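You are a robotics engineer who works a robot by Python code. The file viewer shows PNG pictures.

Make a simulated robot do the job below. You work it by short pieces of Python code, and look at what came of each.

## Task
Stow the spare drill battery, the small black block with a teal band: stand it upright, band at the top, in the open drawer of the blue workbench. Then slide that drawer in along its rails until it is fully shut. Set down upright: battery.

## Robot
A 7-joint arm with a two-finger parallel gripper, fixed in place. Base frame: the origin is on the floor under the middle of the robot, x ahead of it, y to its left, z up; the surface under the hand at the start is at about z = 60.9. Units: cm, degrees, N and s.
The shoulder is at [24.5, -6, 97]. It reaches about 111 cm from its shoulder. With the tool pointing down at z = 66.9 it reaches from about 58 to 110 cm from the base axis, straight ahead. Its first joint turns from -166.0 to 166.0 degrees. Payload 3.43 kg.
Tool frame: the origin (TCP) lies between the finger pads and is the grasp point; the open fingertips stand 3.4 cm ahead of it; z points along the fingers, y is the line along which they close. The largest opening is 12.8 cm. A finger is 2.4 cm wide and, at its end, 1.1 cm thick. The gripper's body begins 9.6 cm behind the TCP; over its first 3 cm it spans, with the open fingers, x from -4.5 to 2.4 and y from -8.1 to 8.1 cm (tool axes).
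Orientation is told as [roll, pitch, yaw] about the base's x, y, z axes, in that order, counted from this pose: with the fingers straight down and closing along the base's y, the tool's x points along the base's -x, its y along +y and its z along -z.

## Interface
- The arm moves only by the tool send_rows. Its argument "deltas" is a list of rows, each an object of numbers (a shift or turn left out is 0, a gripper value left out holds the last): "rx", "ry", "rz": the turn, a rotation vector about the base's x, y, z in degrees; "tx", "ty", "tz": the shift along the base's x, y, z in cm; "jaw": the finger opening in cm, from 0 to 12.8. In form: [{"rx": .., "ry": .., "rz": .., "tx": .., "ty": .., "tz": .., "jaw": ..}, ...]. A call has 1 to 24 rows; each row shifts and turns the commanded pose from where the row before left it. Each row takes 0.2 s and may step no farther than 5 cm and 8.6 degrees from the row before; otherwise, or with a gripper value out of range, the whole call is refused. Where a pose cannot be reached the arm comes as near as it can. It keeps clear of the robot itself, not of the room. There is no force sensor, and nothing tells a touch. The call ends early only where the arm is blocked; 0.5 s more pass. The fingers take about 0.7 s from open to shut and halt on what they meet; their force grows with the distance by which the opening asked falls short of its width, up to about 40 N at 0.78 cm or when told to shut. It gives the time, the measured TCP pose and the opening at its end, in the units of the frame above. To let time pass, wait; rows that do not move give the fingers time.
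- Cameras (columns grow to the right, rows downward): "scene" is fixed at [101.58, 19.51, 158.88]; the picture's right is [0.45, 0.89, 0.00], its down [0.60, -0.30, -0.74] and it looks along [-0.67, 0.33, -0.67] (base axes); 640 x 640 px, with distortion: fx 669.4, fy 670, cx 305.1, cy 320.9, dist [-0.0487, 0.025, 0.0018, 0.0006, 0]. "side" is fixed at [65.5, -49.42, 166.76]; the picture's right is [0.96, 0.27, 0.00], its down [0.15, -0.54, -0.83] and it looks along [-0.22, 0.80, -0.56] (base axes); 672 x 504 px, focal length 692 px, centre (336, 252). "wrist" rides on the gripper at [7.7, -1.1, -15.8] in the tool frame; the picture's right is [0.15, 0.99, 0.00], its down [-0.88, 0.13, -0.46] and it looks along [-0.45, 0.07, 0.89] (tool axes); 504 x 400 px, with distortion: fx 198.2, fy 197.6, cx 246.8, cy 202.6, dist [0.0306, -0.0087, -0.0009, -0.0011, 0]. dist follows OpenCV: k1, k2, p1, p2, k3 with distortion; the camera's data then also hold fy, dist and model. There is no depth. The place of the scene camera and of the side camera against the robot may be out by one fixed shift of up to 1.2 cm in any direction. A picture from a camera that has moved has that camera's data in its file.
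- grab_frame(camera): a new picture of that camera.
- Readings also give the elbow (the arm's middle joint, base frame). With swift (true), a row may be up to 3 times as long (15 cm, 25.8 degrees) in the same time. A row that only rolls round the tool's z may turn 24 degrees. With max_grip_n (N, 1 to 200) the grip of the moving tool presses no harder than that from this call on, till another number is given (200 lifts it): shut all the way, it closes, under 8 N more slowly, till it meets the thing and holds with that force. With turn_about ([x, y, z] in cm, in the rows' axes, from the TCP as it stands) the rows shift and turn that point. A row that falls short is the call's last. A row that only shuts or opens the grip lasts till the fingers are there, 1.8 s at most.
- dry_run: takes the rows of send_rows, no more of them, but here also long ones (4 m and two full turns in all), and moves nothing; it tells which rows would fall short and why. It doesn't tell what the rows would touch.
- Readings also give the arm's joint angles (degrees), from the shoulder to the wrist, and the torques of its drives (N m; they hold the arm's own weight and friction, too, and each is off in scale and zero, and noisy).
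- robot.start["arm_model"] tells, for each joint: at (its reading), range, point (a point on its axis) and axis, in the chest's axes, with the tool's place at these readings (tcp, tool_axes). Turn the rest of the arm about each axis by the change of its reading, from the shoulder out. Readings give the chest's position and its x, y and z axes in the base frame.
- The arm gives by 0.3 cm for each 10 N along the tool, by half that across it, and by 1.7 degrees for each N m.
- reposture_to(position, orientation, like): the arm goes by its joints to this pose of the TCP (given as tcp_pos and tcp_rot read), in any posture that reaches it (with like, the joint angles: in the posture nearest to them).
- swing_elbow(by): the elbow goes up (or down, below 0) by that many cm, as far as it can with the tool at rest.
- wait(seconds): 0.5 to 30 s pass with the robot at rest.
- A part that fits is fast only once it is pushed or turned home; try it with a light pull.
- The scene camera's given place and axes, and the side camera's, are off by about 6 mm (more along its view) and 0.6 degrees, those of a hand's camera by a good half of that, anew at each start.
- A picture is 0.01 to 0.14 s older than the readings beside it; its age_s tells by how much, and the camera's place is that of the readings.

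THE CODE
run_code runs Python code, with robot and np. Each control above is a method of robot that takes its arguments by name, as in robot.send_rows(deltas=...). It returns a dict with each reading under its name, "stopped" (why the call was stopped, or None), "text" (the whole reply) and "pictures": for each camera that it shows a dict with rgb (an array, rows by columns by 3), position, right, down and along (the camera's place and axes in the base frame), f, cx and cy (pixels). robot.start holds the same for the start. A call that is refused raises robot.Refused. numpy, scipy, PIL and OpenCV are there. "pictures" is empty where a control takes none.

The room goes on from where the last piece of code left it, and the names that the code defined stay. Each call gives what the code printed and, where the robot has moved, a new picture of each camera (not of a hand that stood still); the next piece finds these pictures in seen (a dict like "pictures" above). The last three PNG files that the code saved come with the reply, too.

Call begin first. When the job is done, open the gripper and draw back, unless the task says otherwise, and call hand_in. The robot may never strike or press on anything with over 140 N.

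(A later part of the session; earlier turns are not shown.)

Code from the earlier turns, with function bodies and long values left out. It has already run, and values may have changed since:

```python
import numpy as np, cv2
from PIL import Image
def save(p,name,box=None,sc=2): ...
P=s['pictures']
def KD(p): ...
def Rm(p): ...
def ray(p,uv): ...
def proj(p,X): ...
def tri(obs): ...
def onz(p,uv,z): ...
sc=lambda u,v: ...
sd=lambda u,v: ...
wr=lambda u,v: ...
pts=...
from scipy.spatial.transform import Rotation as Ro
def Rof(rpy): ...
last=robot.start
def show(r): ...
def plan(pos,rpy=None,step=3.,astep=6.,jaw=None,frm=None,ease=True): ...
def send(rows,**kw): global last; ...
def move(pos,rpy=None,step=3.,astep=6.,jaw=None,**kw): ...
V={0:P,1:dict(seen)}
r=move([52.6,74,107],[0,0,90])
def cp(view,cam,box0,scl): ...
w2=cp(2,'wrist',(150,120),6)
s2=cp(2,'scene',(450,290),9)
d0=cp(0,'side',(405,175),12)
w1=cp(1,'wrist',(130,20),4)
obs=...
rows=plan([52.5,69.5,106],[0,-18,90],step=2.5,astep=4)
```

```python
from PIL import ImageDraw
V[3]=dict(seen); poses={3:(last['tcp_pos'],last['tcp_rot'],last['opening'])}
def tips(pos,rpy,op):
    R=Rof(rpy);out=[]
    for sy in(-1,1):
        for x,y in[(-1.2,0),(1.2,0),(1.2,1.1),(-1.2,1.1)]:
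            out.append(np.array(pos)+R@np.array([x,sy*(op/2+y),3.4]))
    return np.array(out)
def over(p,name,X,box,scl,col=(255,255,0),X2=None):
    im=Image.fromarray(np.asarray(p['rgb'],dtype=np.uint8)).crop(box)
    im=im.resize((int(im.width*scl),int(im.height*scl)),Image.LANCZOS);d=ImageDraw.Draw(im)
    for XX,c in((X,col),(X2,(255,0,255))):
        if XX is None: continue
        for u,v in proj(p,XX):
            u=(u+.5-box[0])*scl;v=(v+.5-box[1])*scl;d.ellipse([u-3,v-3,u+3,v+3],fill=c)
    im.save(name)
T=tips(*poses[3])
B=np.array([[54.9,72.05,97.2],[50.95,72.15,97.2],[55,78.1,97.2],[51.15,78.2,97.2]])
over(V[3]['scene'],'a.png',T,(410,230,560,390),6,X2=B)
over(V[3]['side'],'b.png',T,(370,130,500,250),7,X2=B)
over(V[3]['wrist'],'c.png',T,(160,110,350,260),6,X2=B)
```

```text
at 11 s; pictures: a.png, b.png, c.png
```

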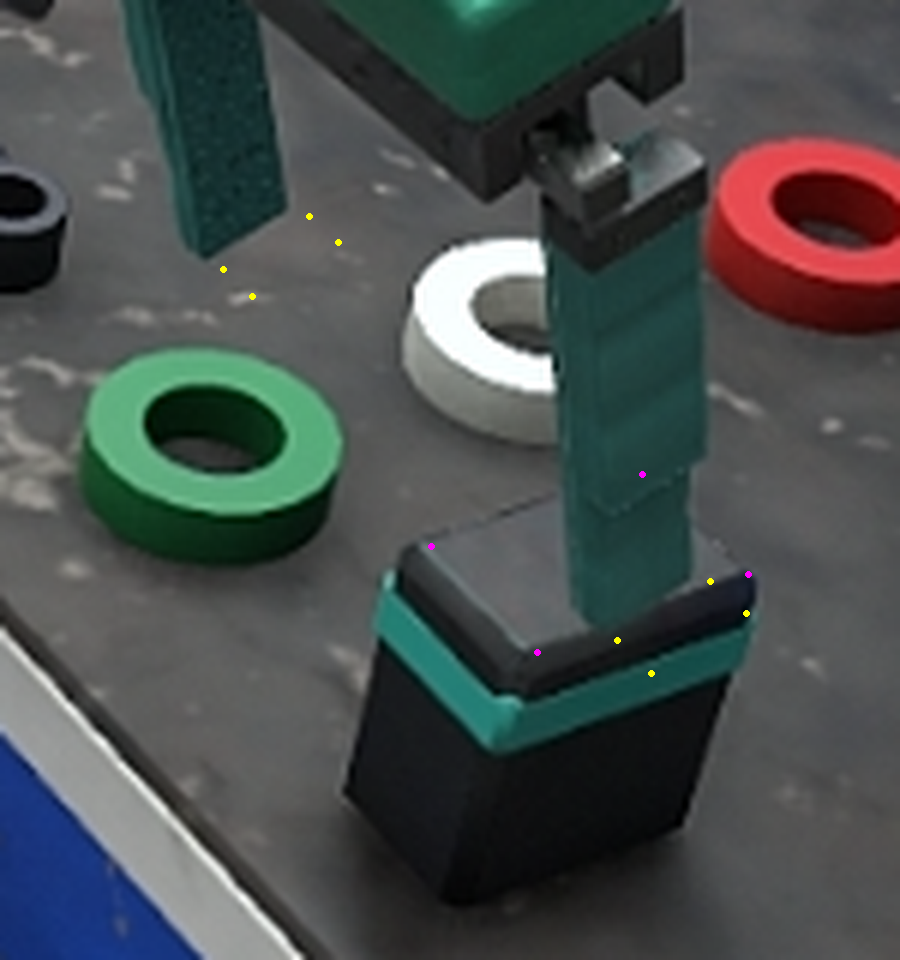

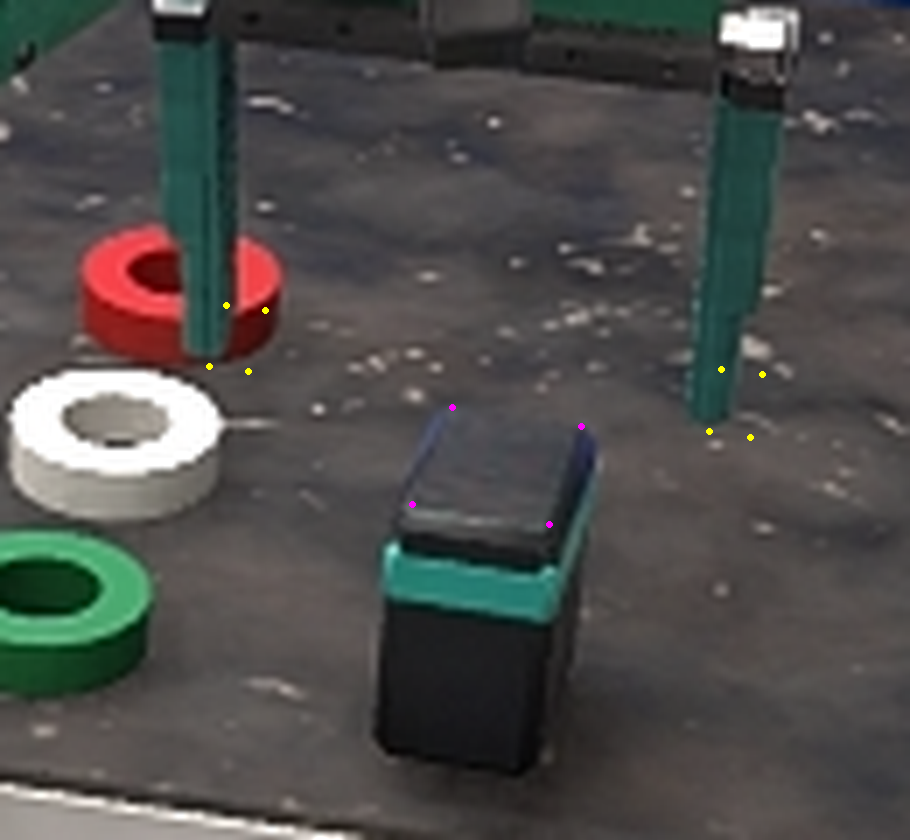

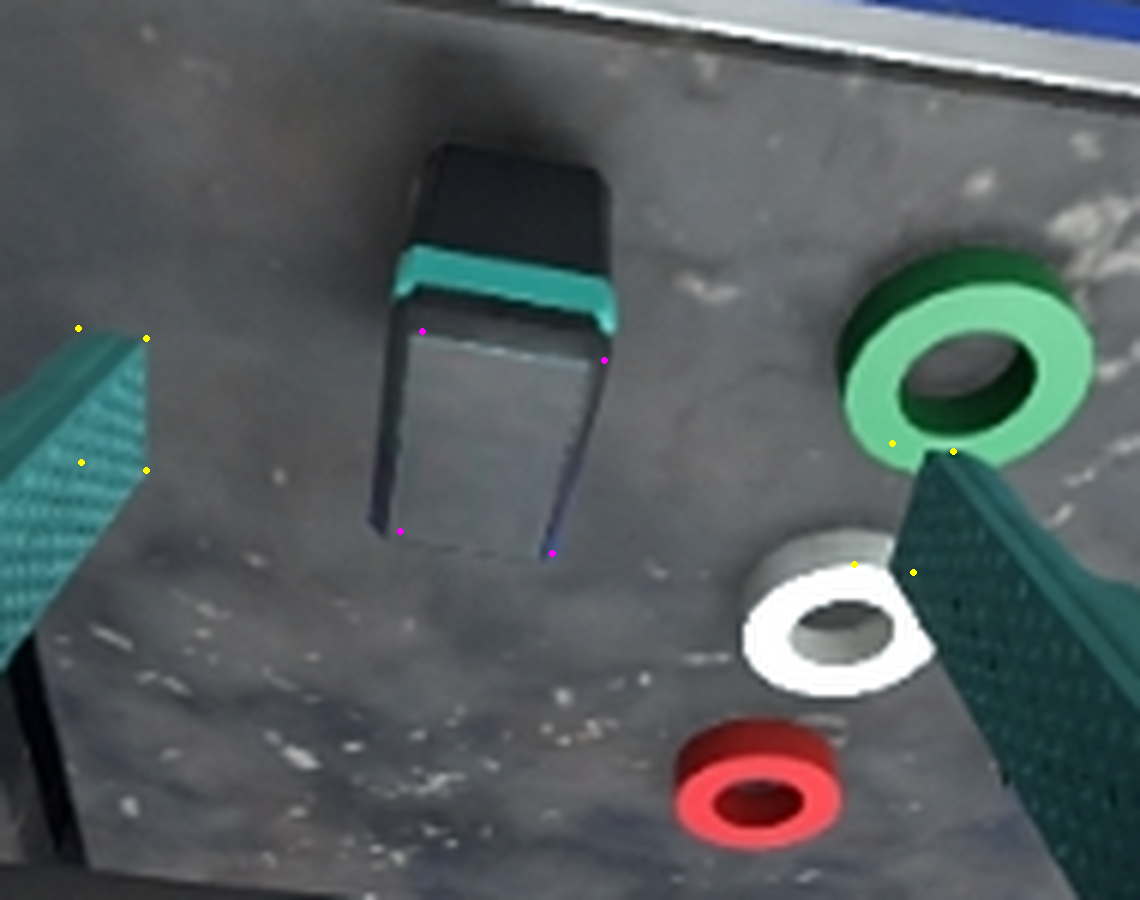

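```python
from scipy.optimize import least_squares
s3=cp(3,'scene',(410,230),6); d3=cp(3,'side',(370,130),7); w3=cp(3,'wrist',(160,110),6)
O={k:list(v) for k,v in pts.items() if k not in('bat top','bat bottom corner')}
O.update({k:list(v) for k,v in obs.items()})
O['top +x -y'].append(w3(410,336));O['top -x -y'].append(w3(590,362));O['top +x +y'].append(w3(390,537));O['top -x +y'].append(w3(541,558))
O['green']+= [w2(860,499),w1(500,888),w3(968,378),s3(214,429)]
O['white']+= [w2(787,765),w3(841,630)]
O['red']+= [w3(758,802)]
O['c1']+=[w1(364,370)];O['c2']+=[w1(353,505)];O['c4']+=[w1(657,536)];O['c5']+=[w1(680,441)];O['c6']+=[w1(637,615),w2(1013,110)]
O['handle -x']+=[w1(895,226)];O['handle +x']+=[w1(202,105)]
O['front top -x']+=[w1(976,304)];O['front top +x']+=[w1(99,156)]
O['tophandle +x']+=[w2(217,57)]
O['bat bot +x -y']=[w2(392,298),w3(440,146),s3(452,903),d0(480,788),w1(238,786)]
O['bat bot -x -y']=[w2(528,318),w3(598,168),s3(345,795),d0(232,748),w1(315,795)]
R3=Rof(poses[3][1]);p3=np.array(poses[3][0])
tp=lambda x,y:p3+R3@np.array([x,y,3.4])
# tool y = base -x at yaw 90
known=[(tp(1.1,6.4),s3(204,258)),(tp(-1.1,6.4),s3(288,207)),(tp(1.1,-7.3),s3(600,630)),(tp(-1.1,-7.3),s3(692,578)),
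       (tp(1.1,6.85),d3(204,357)),(tp(1.1,-6.85),d3(708,423)),
       (tp(1.1,-6.4),w3(146,337)),(tp(-1.1,-6.4),w3(146,467)),(tp(1.1,6.4),w3(928,451)),(tp(-1.1,6.4),w3(890,568))]
def kind(p): return {669:0,692:1,198:2}[int(p['f'])]
CC=np.zeros((3,6))
def corr(p,C=None):
    C=CC if C is None else C
    c=C[kind(p)];R=Rm(p);q=dict(p)
    q['position']=np.array(p['position'])+R.T@c[:3]
    R2=Ro.from_rotvec(c[3:],degrees=True).as_matrix()@R
    q['right'],q['down'],q['along']=R2;return q
names=list(O)
def res(x):
    C=x[:18].reshape(3,6);X=x[18:].reshape(-1,3);r=[]
    for n,Xi in zip(names,X):
        for p,uv in O[n]: r+=list((proj(corr(p,C),Xi)[0]-uv)/0.7)
    for Xi,(p,uv) in known: r+=list((proj(corr(p,C),Xi)[0]-uv)/(1.0 if kind(p)<2 else 2.5))
    r+=list((C/np.array([[.9]*3+[.6]*3]*2+[[.3]*3+[.35]*3])).ravel())
    return np.array(r)
x0=np.concatenate([np.zeros(18)]+[tri(O[n])[0] for n in names])
sol=least_squares(res,x0,loss='soft_l1')
CC=sol.x[:18].reshape(3,6);print(CC,np.sqrt(np.mean(sol.fun**2)))
XP=dict(zip(names,sol.x[18:].reshape(-1,3)))
for n in names: print(n,XP[n])
```

```text
[[ 0.274  1.037  0.273 -0.189 -0.529  0.054]
 [ 0.31   0.082  0.31   0.051 -0.149 -0.01 ]
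 [-0.182 -0.136  0.716  0.28   0.123 -0.109]] 0.5691545529420474
front top -x [15.317 42.414 70.815]
front top +x [68.156 42.55  70.992]
handle -x [19.673 38.172 65.487]
handle +x [63.889 38.233 65.69 ]
tophandle -x [19.788 67.95  76.794]
tophandle +x [63.765 67.854 77.137]
bench corner [69.82  69.028 87.513]
topdrawer low +x [68.242 72.    71.721]
c1 [53.497 51.765 62.31 ]
c2 [53.361 61.869 61.808]
c3 [53.354 73.11  61.978]
c4 [28.59  60.737 61.861]
c5 [28.755 53.307 62.14 ]
c6 [28.704 67.579 61.909]
green [40.054 76.4   90.074]
white [39.981 87.368 90.005]
red [39.815 98.445 89.861]
top +x -y [55.393 72.903 96.375]
top -x -y [51.42  73.    96.352]
top +x +y [55.503 79.137 96.411]
top -x +y [51.619 79.232 96.378]
bat bot +x -y [55.545 72.542 88.373]
bat bot -x -y [51.316 72.594 88.255]
at 11 s; pictures: none, as the robot has not moved
```

```python
G=np.array([53.5,75.7,93.4]);Grot=[0,-18,88.7];az=Rof(Grot)[:,2]
print(robot.dry_run(deltas=plan(G,Grot))['text'])
move(G-9*az,Grot,step=1.5,jaw=9.5)
move(G,Grot,step=1.2)
move(G,Grot,step=1.2)
```

```text
every row is in reach
{'t': 12.7, 'tcp_pos': [53.24, 72.95, 101.98], 'tcp_rot': [-0.1, -17.7, 88.9], 'opening': 9.49, 'joint angles': [-67.2, 45.9, 2.9, 48.7, -8.5, 68.1, -11.8], 'joint torques': [0.53, -37.53, 0.44, -15.06, 0.29, -0.94, 0.74], 'elbow': [38.14, 26.94, 125.84], 'stopped': None}
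{'t': 15.4, 'tcp_pos': [53.64, 75.55, 93.4], 'tcp_rot': [0.5, -18.0, 88.7], 'opening': 9.49, 'joint angles': [-67.7, 52.1, 2.4, 49.0, -8.1, 61.5, -12.3], 'joint torques': [0.27, -38.62, 0.18, -15.51, 0.23, -0.84, 0.82], 'elbow': [39.11, 29.75, 122.11], 'stopped': None}
{'t': 15.8, 'tcp_pos': [53.52, 75.83, 93.41], 'tcp_rot': [-0.2, -18.3, 88.4], 'opening': 9.49, 'joint angles': [-68.4, 51.8, 1.8, 49.5, -7.5, 60.8, -12.1], 'joint torques': [0.2, -38.19, 0.25, -16.07, 0.27, -0.87, 0.77], 'elbow': [38.37, 29.55, 122.11], 'stopped': None}
at 16 s; pictures: scene, wrist, side
```

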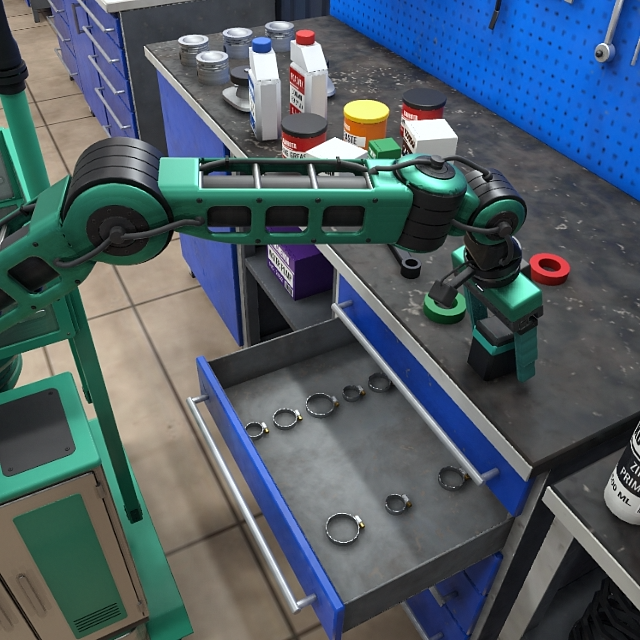

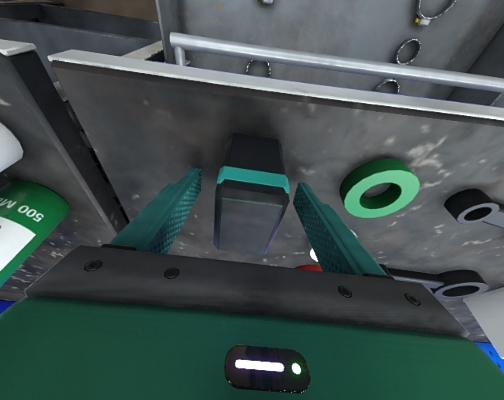

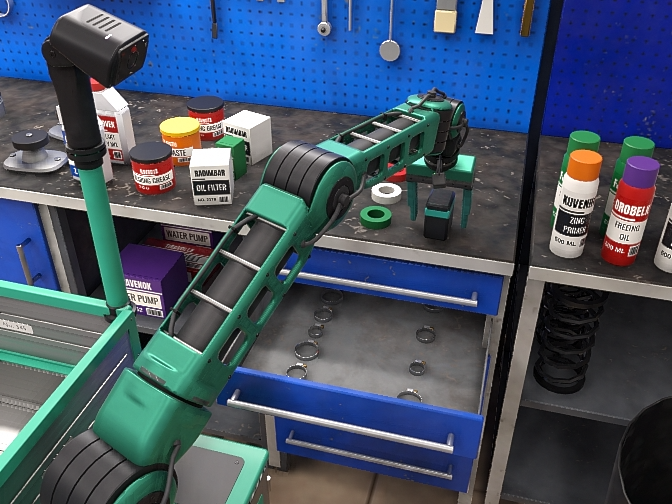

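```python
V[4]=dict(seen)
send([dict(jaw=6.5),dict(jaw=6.5)])
send([dict(jaw=0),{},{}],max_grip_n=30)
gp=(np.array(last['tcp_pos']),last['tcp_rot'])
```

```text
{'t': 16.8, 'tcp_pos': [53.54, 75.87, 93.41], 'tcp_rot': [-0.1, -18.3, 88.4], 'opening': 6.49, 'joint angles': [-68.3, 52.0, 1.9, 49.3, -7.5, 60.9, -12.1], 'joint torques': [0.68, -38.47, 0.02, -15.72, 0.19, -0.85, 0.77], 'elbow': [38.62, 29.71, 121.98], 'stopped': None}
{'t': 18.4, 'tcp_pos': [53.5, 75.87, 93.38], 'tcp_rot': [-0.1, -18.2, 88.4], 'opening': 4.99, 'joint angles': [-68.4, 52.0, 1.9, 49.2, -7.5, 61.1, -12.1], 'joint torques': [0.82, -40.04, -0.16, -15.57, 0.13, -1.26, 0.76], 'elbow': [38.62, 29.71, 121.98], 'stopped': None}
at 18 s; pictures: scene, wrist, side
```

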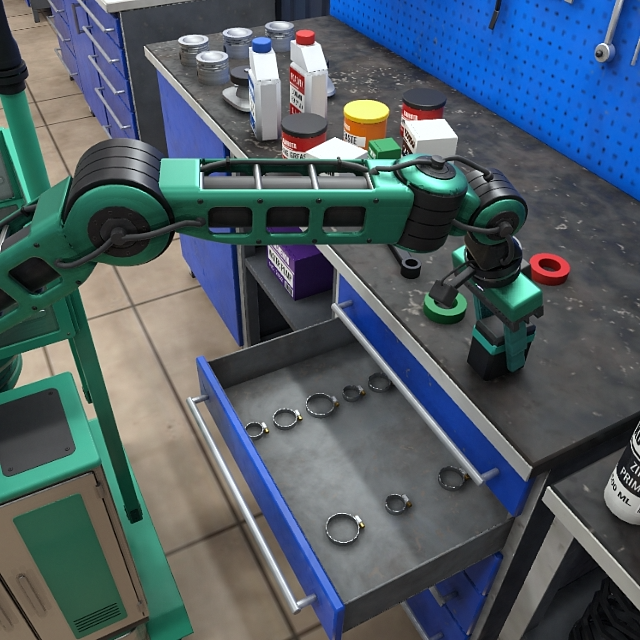

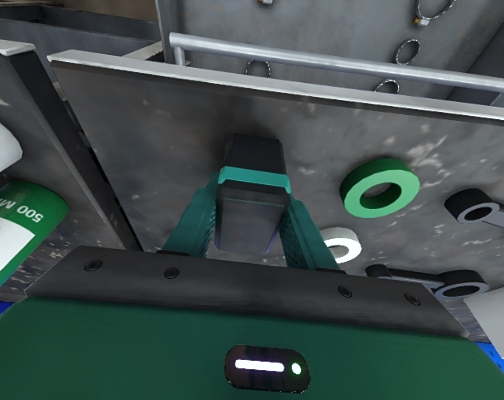

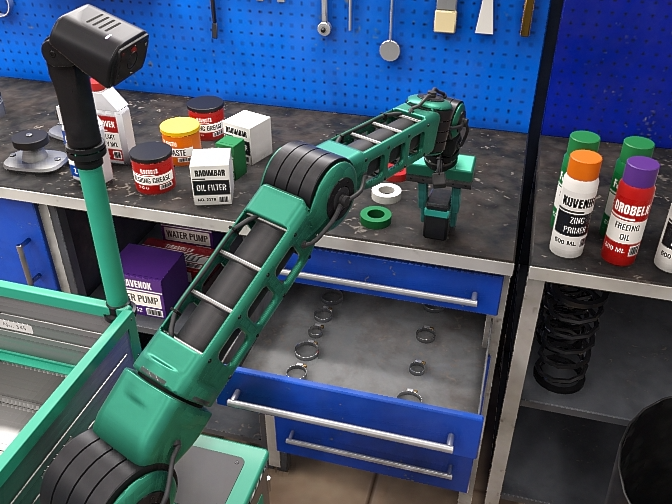

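```python
V[5]=dict(seen)
def rel(d,step=2.,**kw):
    return send(plan(np.array(last['tcp_pos'])+np.array(d,float),None,step),**kw)
rel([0,-0.5,5],step=1.0)
print(robot.dry_run(deltas=plan([41,55,98],None))['text'])
print(robot.dry_run(deltas=plan([41,55,98],None,step=5)+plan([41,55,66],None,step=5,frm=([41,55,98],Grot)))['text'])
```

```text
{'t': 20.6, 'tcp_pos': [53.49, 75.38, 98.5], 'tcp_rot': [0.0, -18.1, 88.4], 'opening': 4.99, 'joint angles': [-67.9, 50.5, 2.8, 45.0, -7.5, 66.9, -11.7], 'joint torques': [0.64, -42.69, 0.88, -18.85, 0.1, -1.21, 0.89], 'elbow': [38.91, 28.83, 123.02], 'stopped': None}
every row is in reach
every row is in reach
at 21 s; pictures: scene, wrist, side
```

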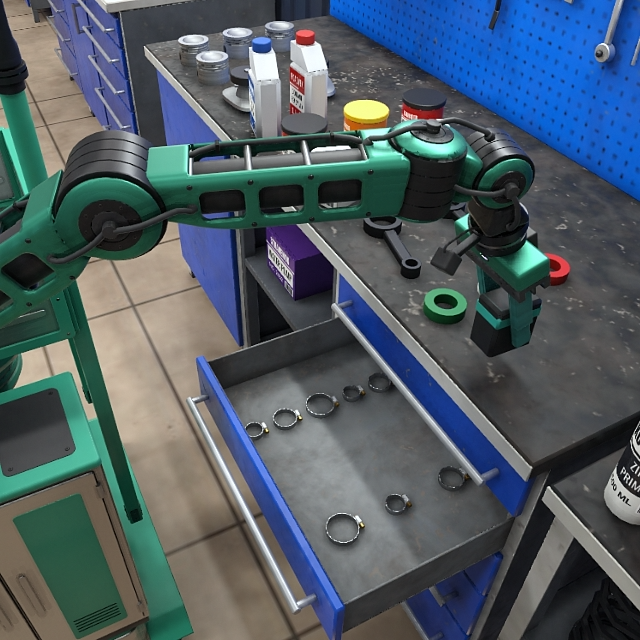

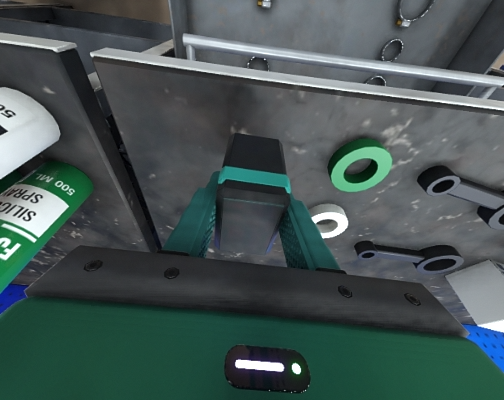

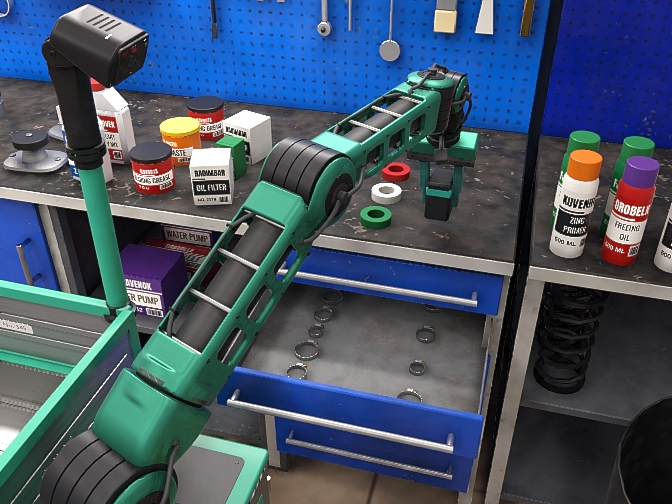

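```python
V[6]=dict(seen)
move([41,56,98.5],None,step=2.2)
move([41,56,75.5],None,step=2.2)
```

```text
{'t': 23.8, 'tcp_pos': [41.0, 55.89, 98.52], 'tcp_rot': [0.0, -18.1, 88.4], 'opening': 4.99, 'joint angles': [-70.6, 19.0, 5.0, 99.9, -2.4, 43.3, -11.5], 'joint torques': [0.63, -27.44, 0.15, -17.49, 0.07, -1.17, 0.76], 'elbow': [30.7, 11.92, 138.59], 'stopped': None}
{'t': 27.0, 'tcp_pos': [41.02, 56.13, 75.45], 'tcp_rot': [0.0, -18.2, 88.4], 'opening': 4.99, 'joint angles': [-70.3, 36.6, 5.5, 109.9, -0.3, 15.8, -14.1], 'joint torques': [0.13, -31.55, 0.15, -12.61, 0.14, -1.2, 0.86], 'elbow': [34.47, 22.59, 131.11], 'stopped': None}
at 27 s; pictures: scene, wrist, side
```

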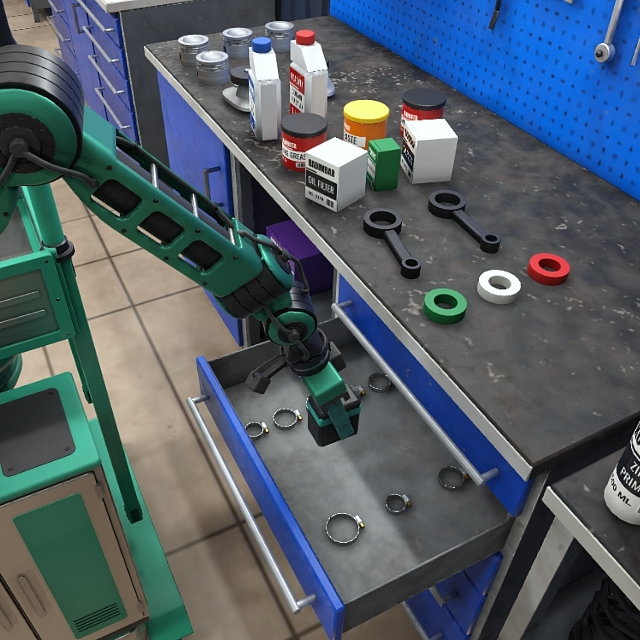

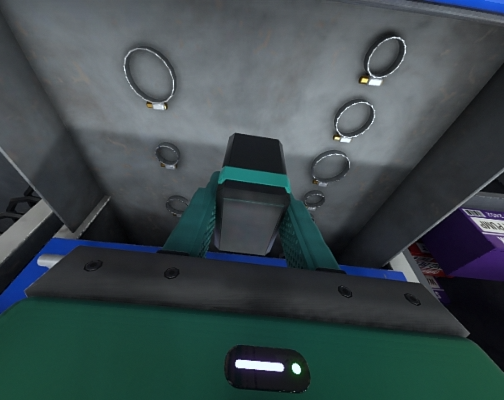

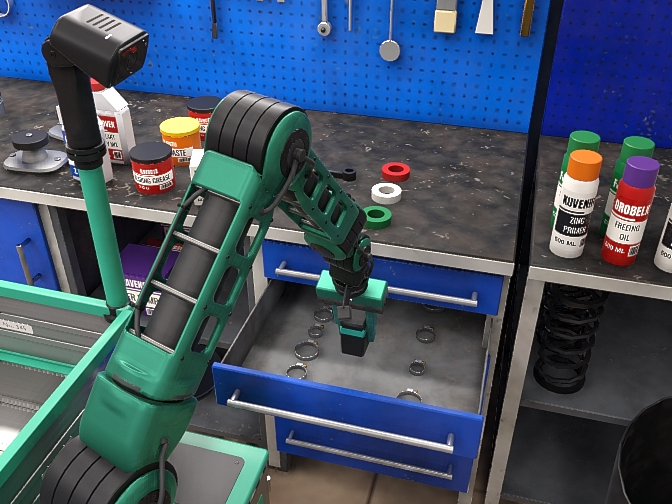

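```python
V[7]=dict(seen)
rel([0,0,-7.85],step=1.2)
for i in range(4):
    send([dict(tz=-0.15),dict(tz=-0.15),{}])
```

```text
{'t': 29.5, 'tcp_pos': [41.01, 56.15, 67.67], 'tcp_rot': [0.0, -18.1, 88.4], 'opening': 4.99, 'joint angles': [-71.3, 44.7, 4.2, 109.5, -0.8, 8.2, -14.4], 'joint torques': [-0.02, -34.83, 1.1, -10.76, 0.01, -1.27, 0.74], 'elbow': [35.42, 27.09, 126.43], 'stopped': None}
{'t': 30.1, 'tcp_pos': [40.99, 56.19, 67.31], 'tcp_rot': [0.0, -18.1, 88.4], 'opening': 4.99, 'joint angles': [-71.2, 45.0, 4.1, 109.4, -0.8, 7.9, -14.5], 'joint torques': [0.09, -34.47, 0.7, -10.85, 0.05, -1.24, 0.79], 'elbow': [35.37, 27.55, 126.23], 'stopped': None}
{'t': 30.9, 'tcp_pos': [40.88, 56.1, 66.94], 'tcp_rot': [0.0, -18.2, 88.4], 'opening': 4.99, 'joint angles': [-71.2, 45.4, 4.1, 109.4, -0.8, 7.4, -14.6], 'joint torques': [1.03, -34.27, 0.75, -9.4, -0.07, -1.35, 0.67], 'elbow': [35.73, 27.9, 126.23], 'stopped': None}
{'t': 31.6, 'tcp_pos': [41.0, 56.31, 66.61], 'tcp_rot': [0.0, -18.2, 88.4], 'opening': 4.99, 'joint angles': [-71.3, 45.6, 4.2, 109.3, -0.8, 7.3, -14.5], 'joint torques': [0.38, -33.98, 1.4, -9.41, 0.17, -1.32, 0.79], 'elbow': [35.35, 27.65, 126.07], 'stopped': None}
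{'t': 32.4, 'tcp_pos': [40.95, 56.16, 66.45], 'tcp_rot': [0.0, -18.1, 88.4], 'opening': 4.99, 'joint angles': [-71.2, 46.0, 4.2, 109.2, -0.8, 7.0, -14.6], 'joint torques': [0.5, -34.53, 0.2, -10.11, 0.12, -1.19, 0.76], 'elbow': [35.66, 27.94, 125.89], 'stopped': None}
at 32 s; pictures: scene, wrist, side
```

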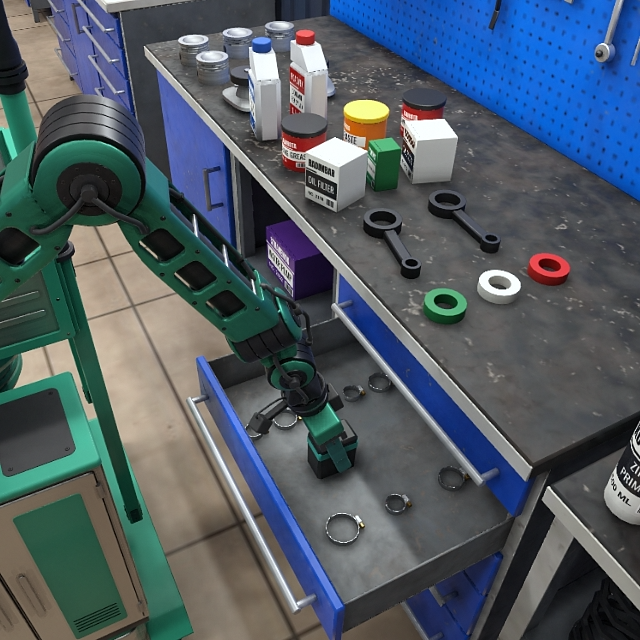

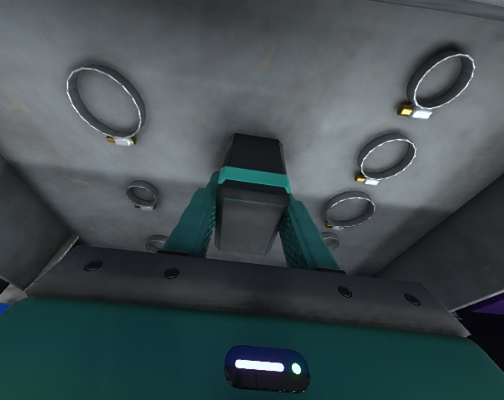

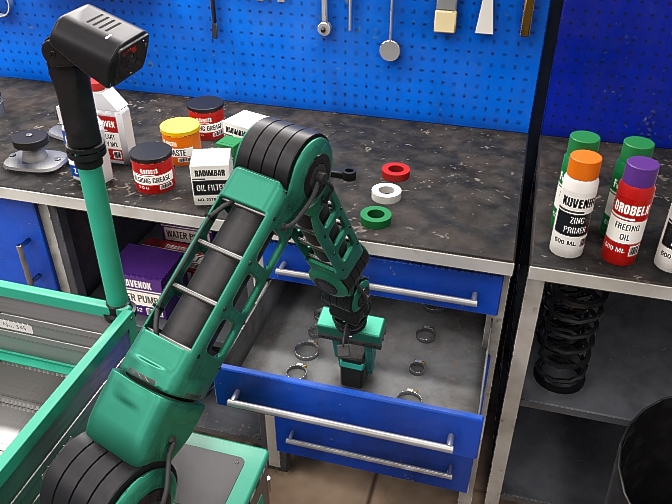

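```python
V[8]=dict(seen)
for i in range(5):
    send([dict(tz=-0.2),{},{}])
    if last['joint torques'][1]>-31.5: print('touch');break
```

```text
{'t': 33.1, 'tcp_pos': [40.91, 56.13, 66.44], 'tcp_rot': [-0.1, -18.1, 88.4], 'opening': 4.99, 'joint angles': [-71.2, 46.0, 4.2, 109.3, -0.8, 6.9, -14.6], 'joint torques': [-0.04, -30.94, 0.91, -7.9, 0.01, -0.76, 0.73], 'elbow': [35.66, 27.94, 125.89], 'stopped': None}
touch
at 33 s; pictures: scene, wrist, side
```

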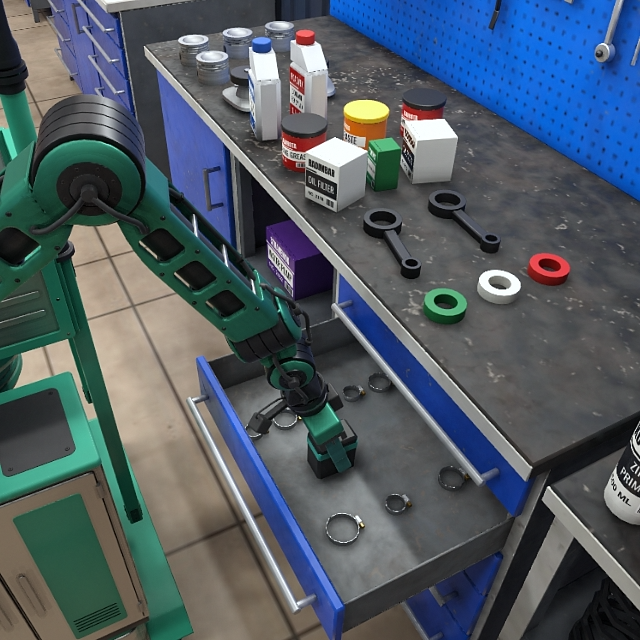

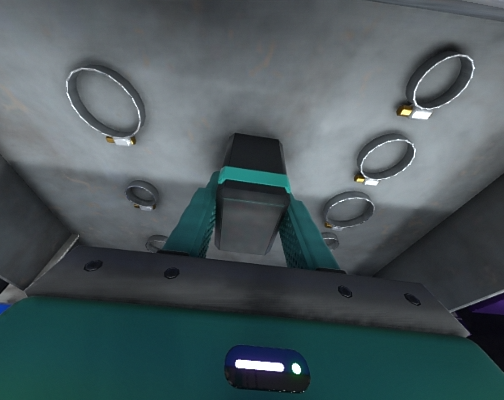

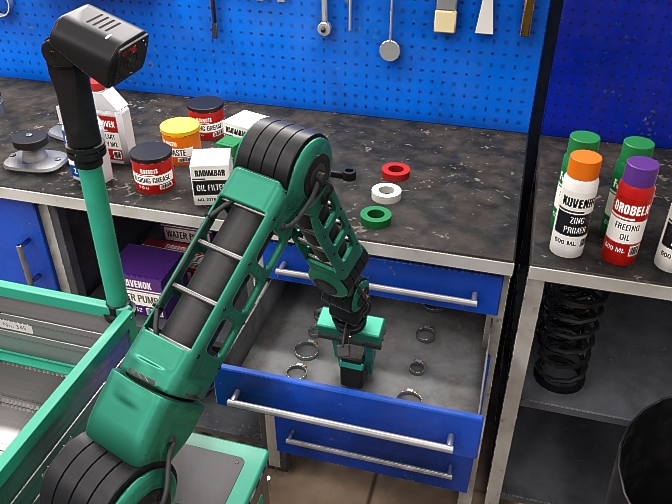

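```python
send([dict(jaw=5.6),{},{},dict(jaw=7),dict(jaw=9),{},{}])
rel([0,0,16],step=1.8)
```

```text
{'t': 35.7, 'tcp_pos': [40.88, 56.16, 66.26], 'tcp_rot': [-0.3, -18.1, 88.5], 'opening': 9.01, 'joint angles': [-71.4, 46.2, 4.1, 109.1, -0.5, 7.0, -14.6], 'joint torques': [1.35, -31.57, 0.57, -8.23, 0.14, -0.99, 0.74], 'elbow': [35.59, 27.97, 125.36], 'stopped': None}
{'t': 38.5, 'tcp_pos': [41.1, 56.1, 82.3], 'tcp_rot': [-0.3, -18.1, 88.5], 'opening': 9.01, 'joint angles': [-70.3, 30.4, 5.9, 108.4, -0.2, 23.6, -13.6], 'joint torques': [0.66, -26.71, 0.69, -11.83, 0.05, -0.91, 0.76], 'elbow': [33.06, 19.36, 134.0], 'stopped': None}
at 39 s; pictures: scene, wrist, side
```

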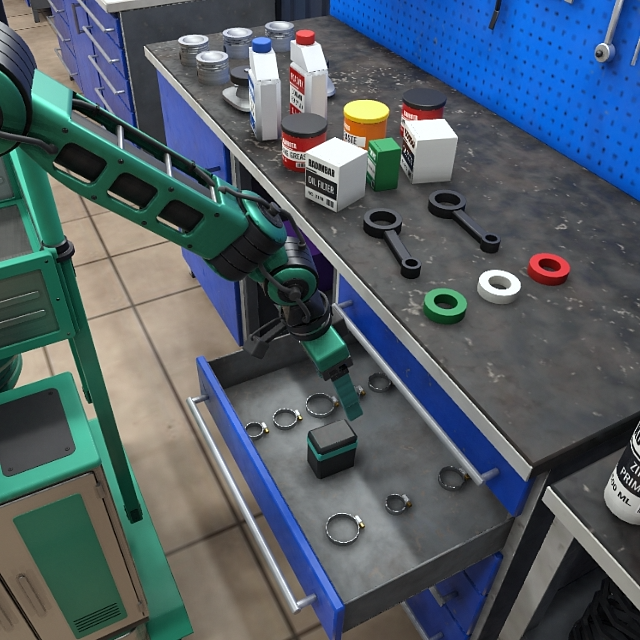

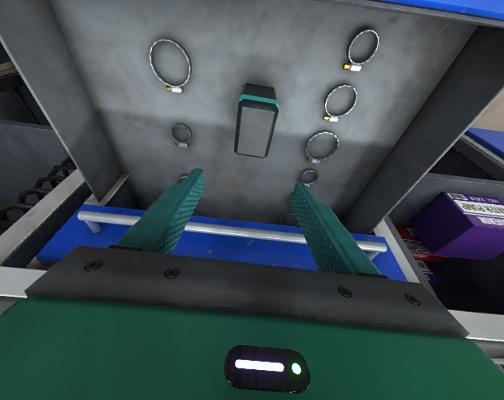

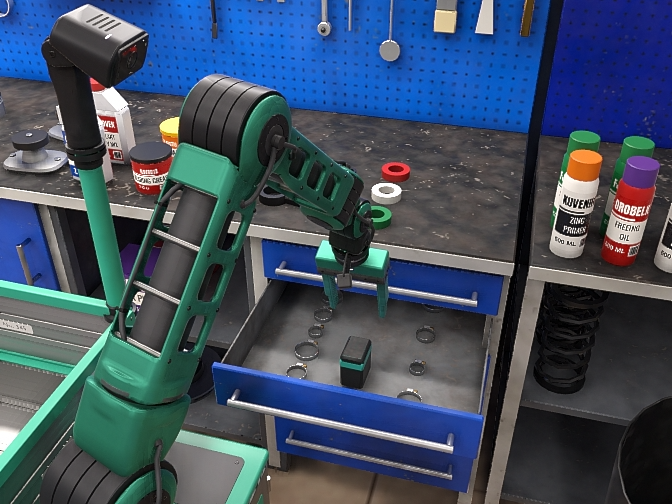

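```python
V[9]=dict(seen)
def chain(wps,step=5,astep=8):
    rows=[];f=(last['tcp_pos'],last['tcp_rot'])
    for p,r in wps:
        rows+=plan(p,r,step,astep,frm=f,ease=False);f=(p,r)
    return rows
for x in(42,48):
  for t in(40,50,60):
    rot=[0,-t,90]
    rows=chain([([x,35,82],rot),([x,35,70],rot),([x,69,70],rot)],step=6,astep=10)
    print(x,t,len(rows),robot.dry_run(deltas=rows)['text'])
def ctri(o): return tri([(corr(p),uv) for p,uv in o])
# overlay of a model of the drawer front
F=np.array([[x,y,z] for x in(15.3,68.2) for y in(41.7,43.3) for z in(71,59)])
over(corr(V[9]['scene']),'a.png',F,(170,330,400,640),3.5)
over(corr(V[9]['side']),'b.png',F,(200,230,520,480),3.5)
```

```text
42 40 12 would fall short: row 4, 5, 6 (row 4: joint 4 at its end (1 is at the shoulder); short by 2.3 cm and 2.0 degrees; another posture of the arm reaches the last pose)
42 50 12 would fall short: row 4, 5, 6, 7 (row 4: joint 4 at its end (1 is at the shoulder); short by 4.4 cm and 7.0 degrees; another posture of the arm reaches the last pose)
42 60 13 would fall short: row 4, 5, 6, 7, 8 (row 4: joint 4 at its end (1 is at the shoulder); short by 1.8 cm and 3.0 degrees; another posture of the arm reaches the last pose)
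48 40 12 every row is in reach
48 50 12 would fall short: row 4, 5, 6 (row 4: joint 4 at its end (1 is at the shoulder); short by 1.7 cm and 2.0 degrees; another posture of the arm reaches the last pose)
48 60 13 would fall short: row 5, 6, 7 (row 5: joint 4 at its end (1 is at the shoulder); short by 4.0 cm and 8.0 degrees; another posture of the arm reaches the last pose)
at 39 s; pictures: scene, wrist, side, a.png, b.png
```

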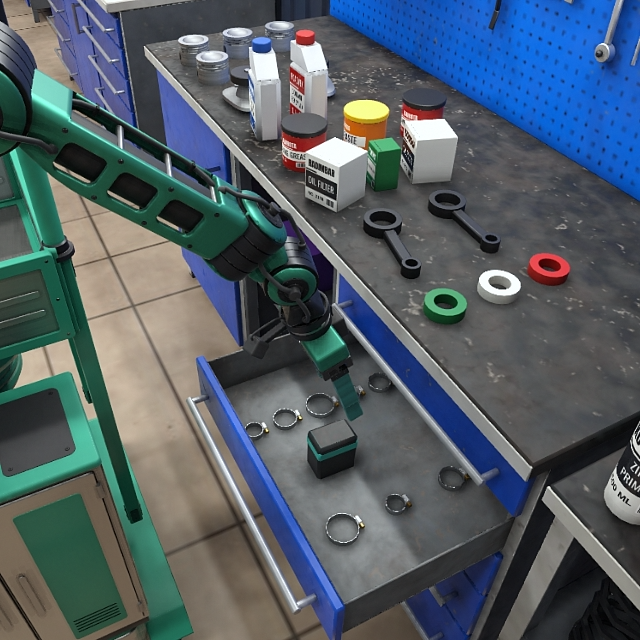

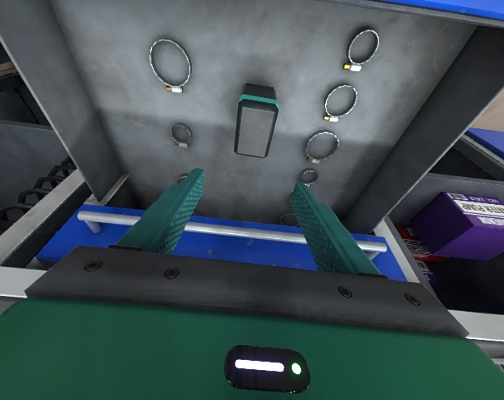

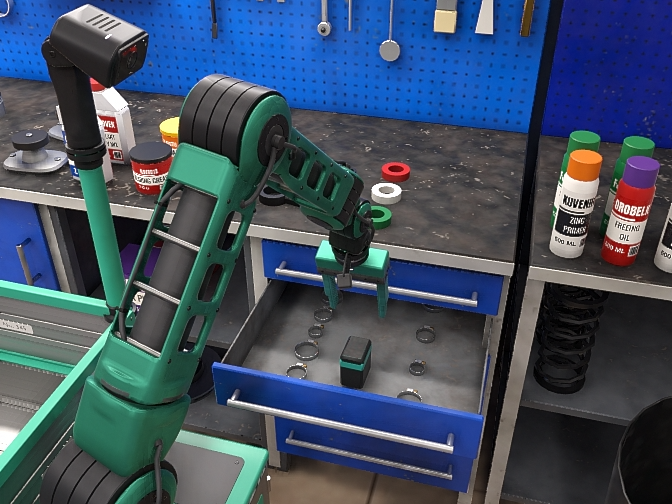

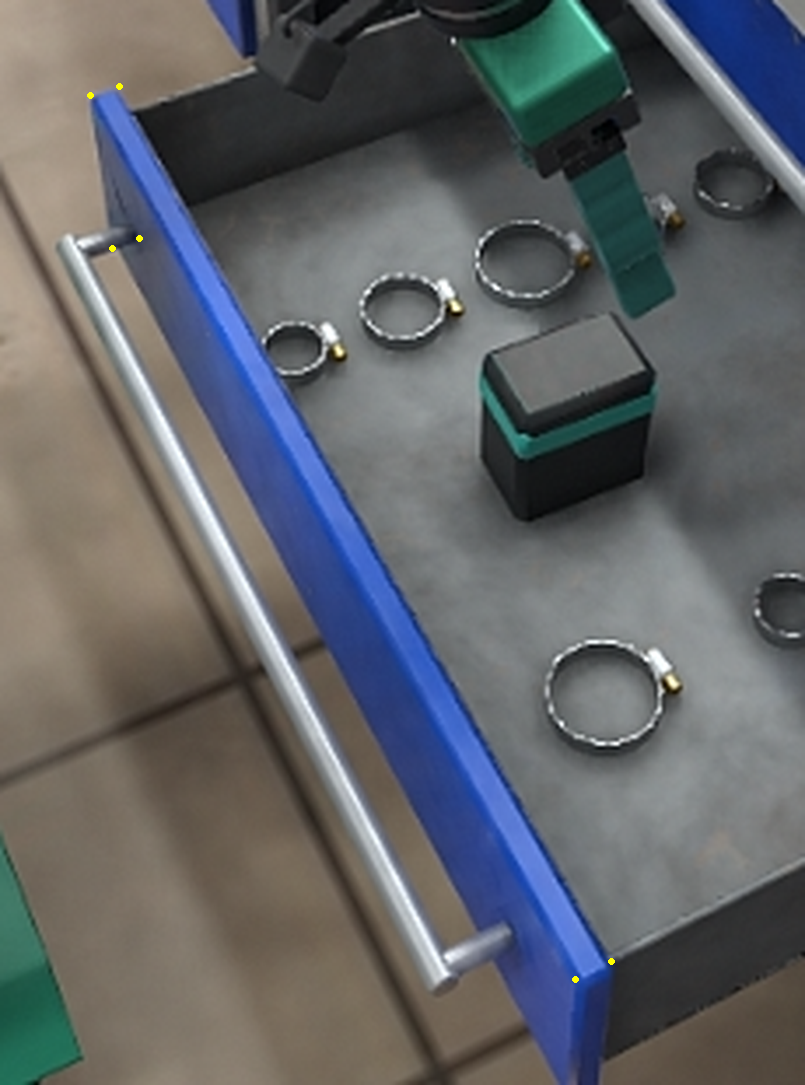

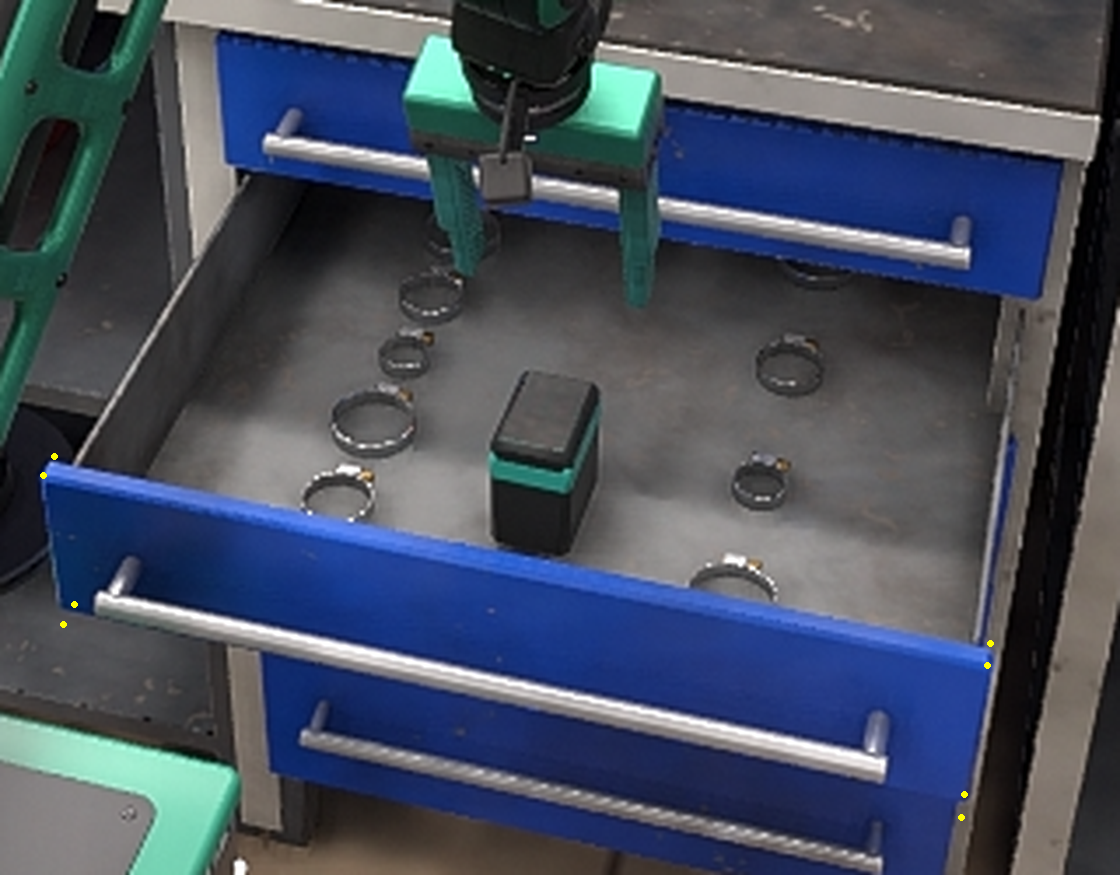

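```python
def cpose(c,t):
    rot=[0,-t,90];R=Rof(rot)
    return np.array(c,float)-3.4*R[:,2]+1.2*R[:,0],rot
def corner(r=None):
    r=r or last;R=Rof(r['tcp_rot']);return np.array(r['tcp_pos'])+3.4*R[:,2]-1.2*R[:,0]
X=45
wps=[cpose([X,40.5,79],35),cpose([X,40.5,68.8],35),cpose([X,46,68.8],35),cpose([X,58,68.8],50),cpose([X,72,68.8],50)]
dr=robot.dry_run(deltas=chain(wps))['text'];print(dr)
if dr.startswith('every'):
    move(*wps[0],step=2,astep=3,jaw=0)
    move(*cpose([X,40.5,74],35),step=1.5)
    print(corner())
```

```text
every row is in reach
{'t': 41.6, 'tcp_pos': [44.9, 37.83, 80.96], 'tcp_rot': [0.2, -35.2, 89.9], 'opening': 0.03, 'joint angles': [-52.1, 18.8, -0.2, 143.4, -20.7, -10.8, -36.9], 'joint torques': [0.51, -17.78, -0.47, -6.15, -0.45, -1.06, 0.77], 'elbow': [35.58, 8.68, 138.86], 'stopped': None}
{'t': 43.3, 'tcp_pos': [44.94, 37.41, 75.94], 'tcp_rot': [-0.3, -34.9, 90.2], 'opening': 0.03, 'joint angles': [-52.5, 26.6, -1.3, 144.2, -21.9, -18.6, -40.7], 'joint torques': [1.11, -20.53, 0.39, -3.65, -0.58, -1.09, 0.71], 'elbow': [39.42, 13.05, 136.07], 'stopped': None}
[44.948 40.339 73.838]
at 43 s; pictures: scene, wrist, side
```

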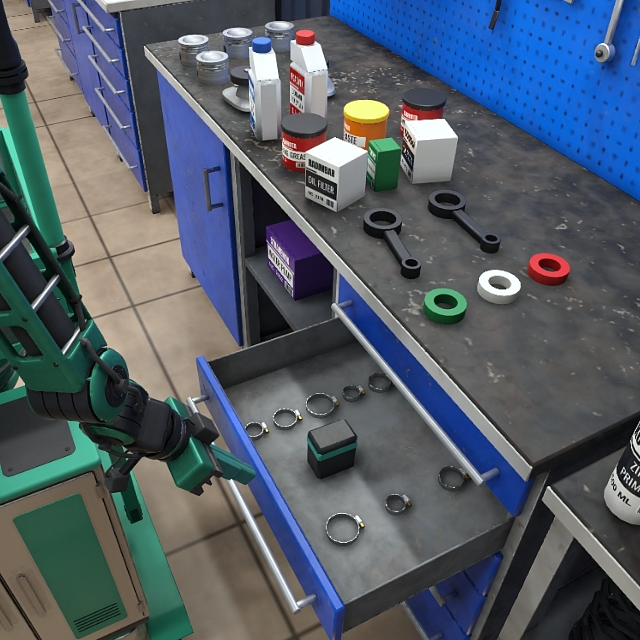

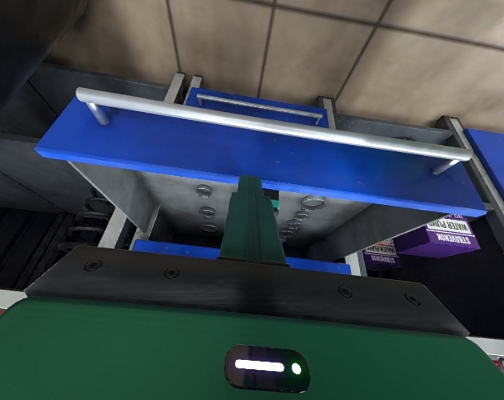

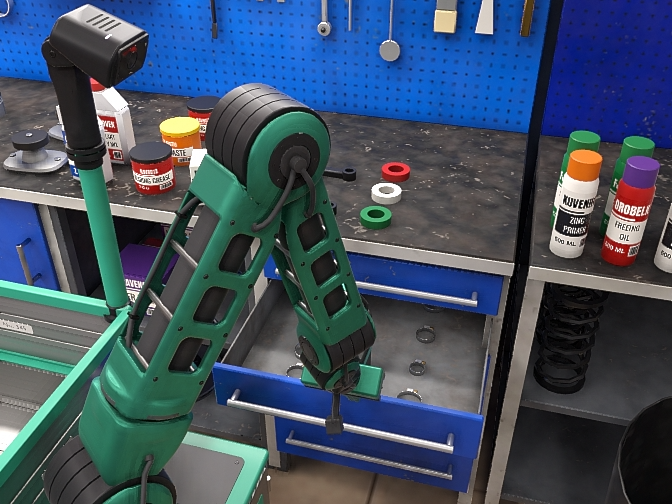

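```python
V[10]=dict(seen)
rel([0,0.1,-5.0],step=1.0)
print(corner())
p=robot.grab_frame(camera='scene')['pictures']['scene']
H=np.array([[x,38.2,65.6] for x in(19.7,45,63.9)]+[[x,41.8,71] for x in(15.3,45,68.2)])
over(corr(p),'a.png',[corner()],(160,420,320,580),6,X2=H)
over(corr(V[10]['wrist']),'b.png',H,(0,40,504,300),2.4)
```

```text
{'t': 45.4, 'tcp_pos': [45.03, 37.36, 71.12], 'tcp_rot': [-0.3, -34.9, 90.2], 'opening': 0.03, 'joint angles': [-51.7, 35.0, -0.6, 143.6, -23.0, -25.8, -44.2], 'joint torques': [0.9, -22.96, 0.21, -0.95, -0.62, -1.12, 0.71], 'elbow': [42.64, 17.11, 132.02], 'stopped': None}
[45.038 40.289 69.018]
at 45 s; pictures: scene, wrist, side, a.png, b.png
```

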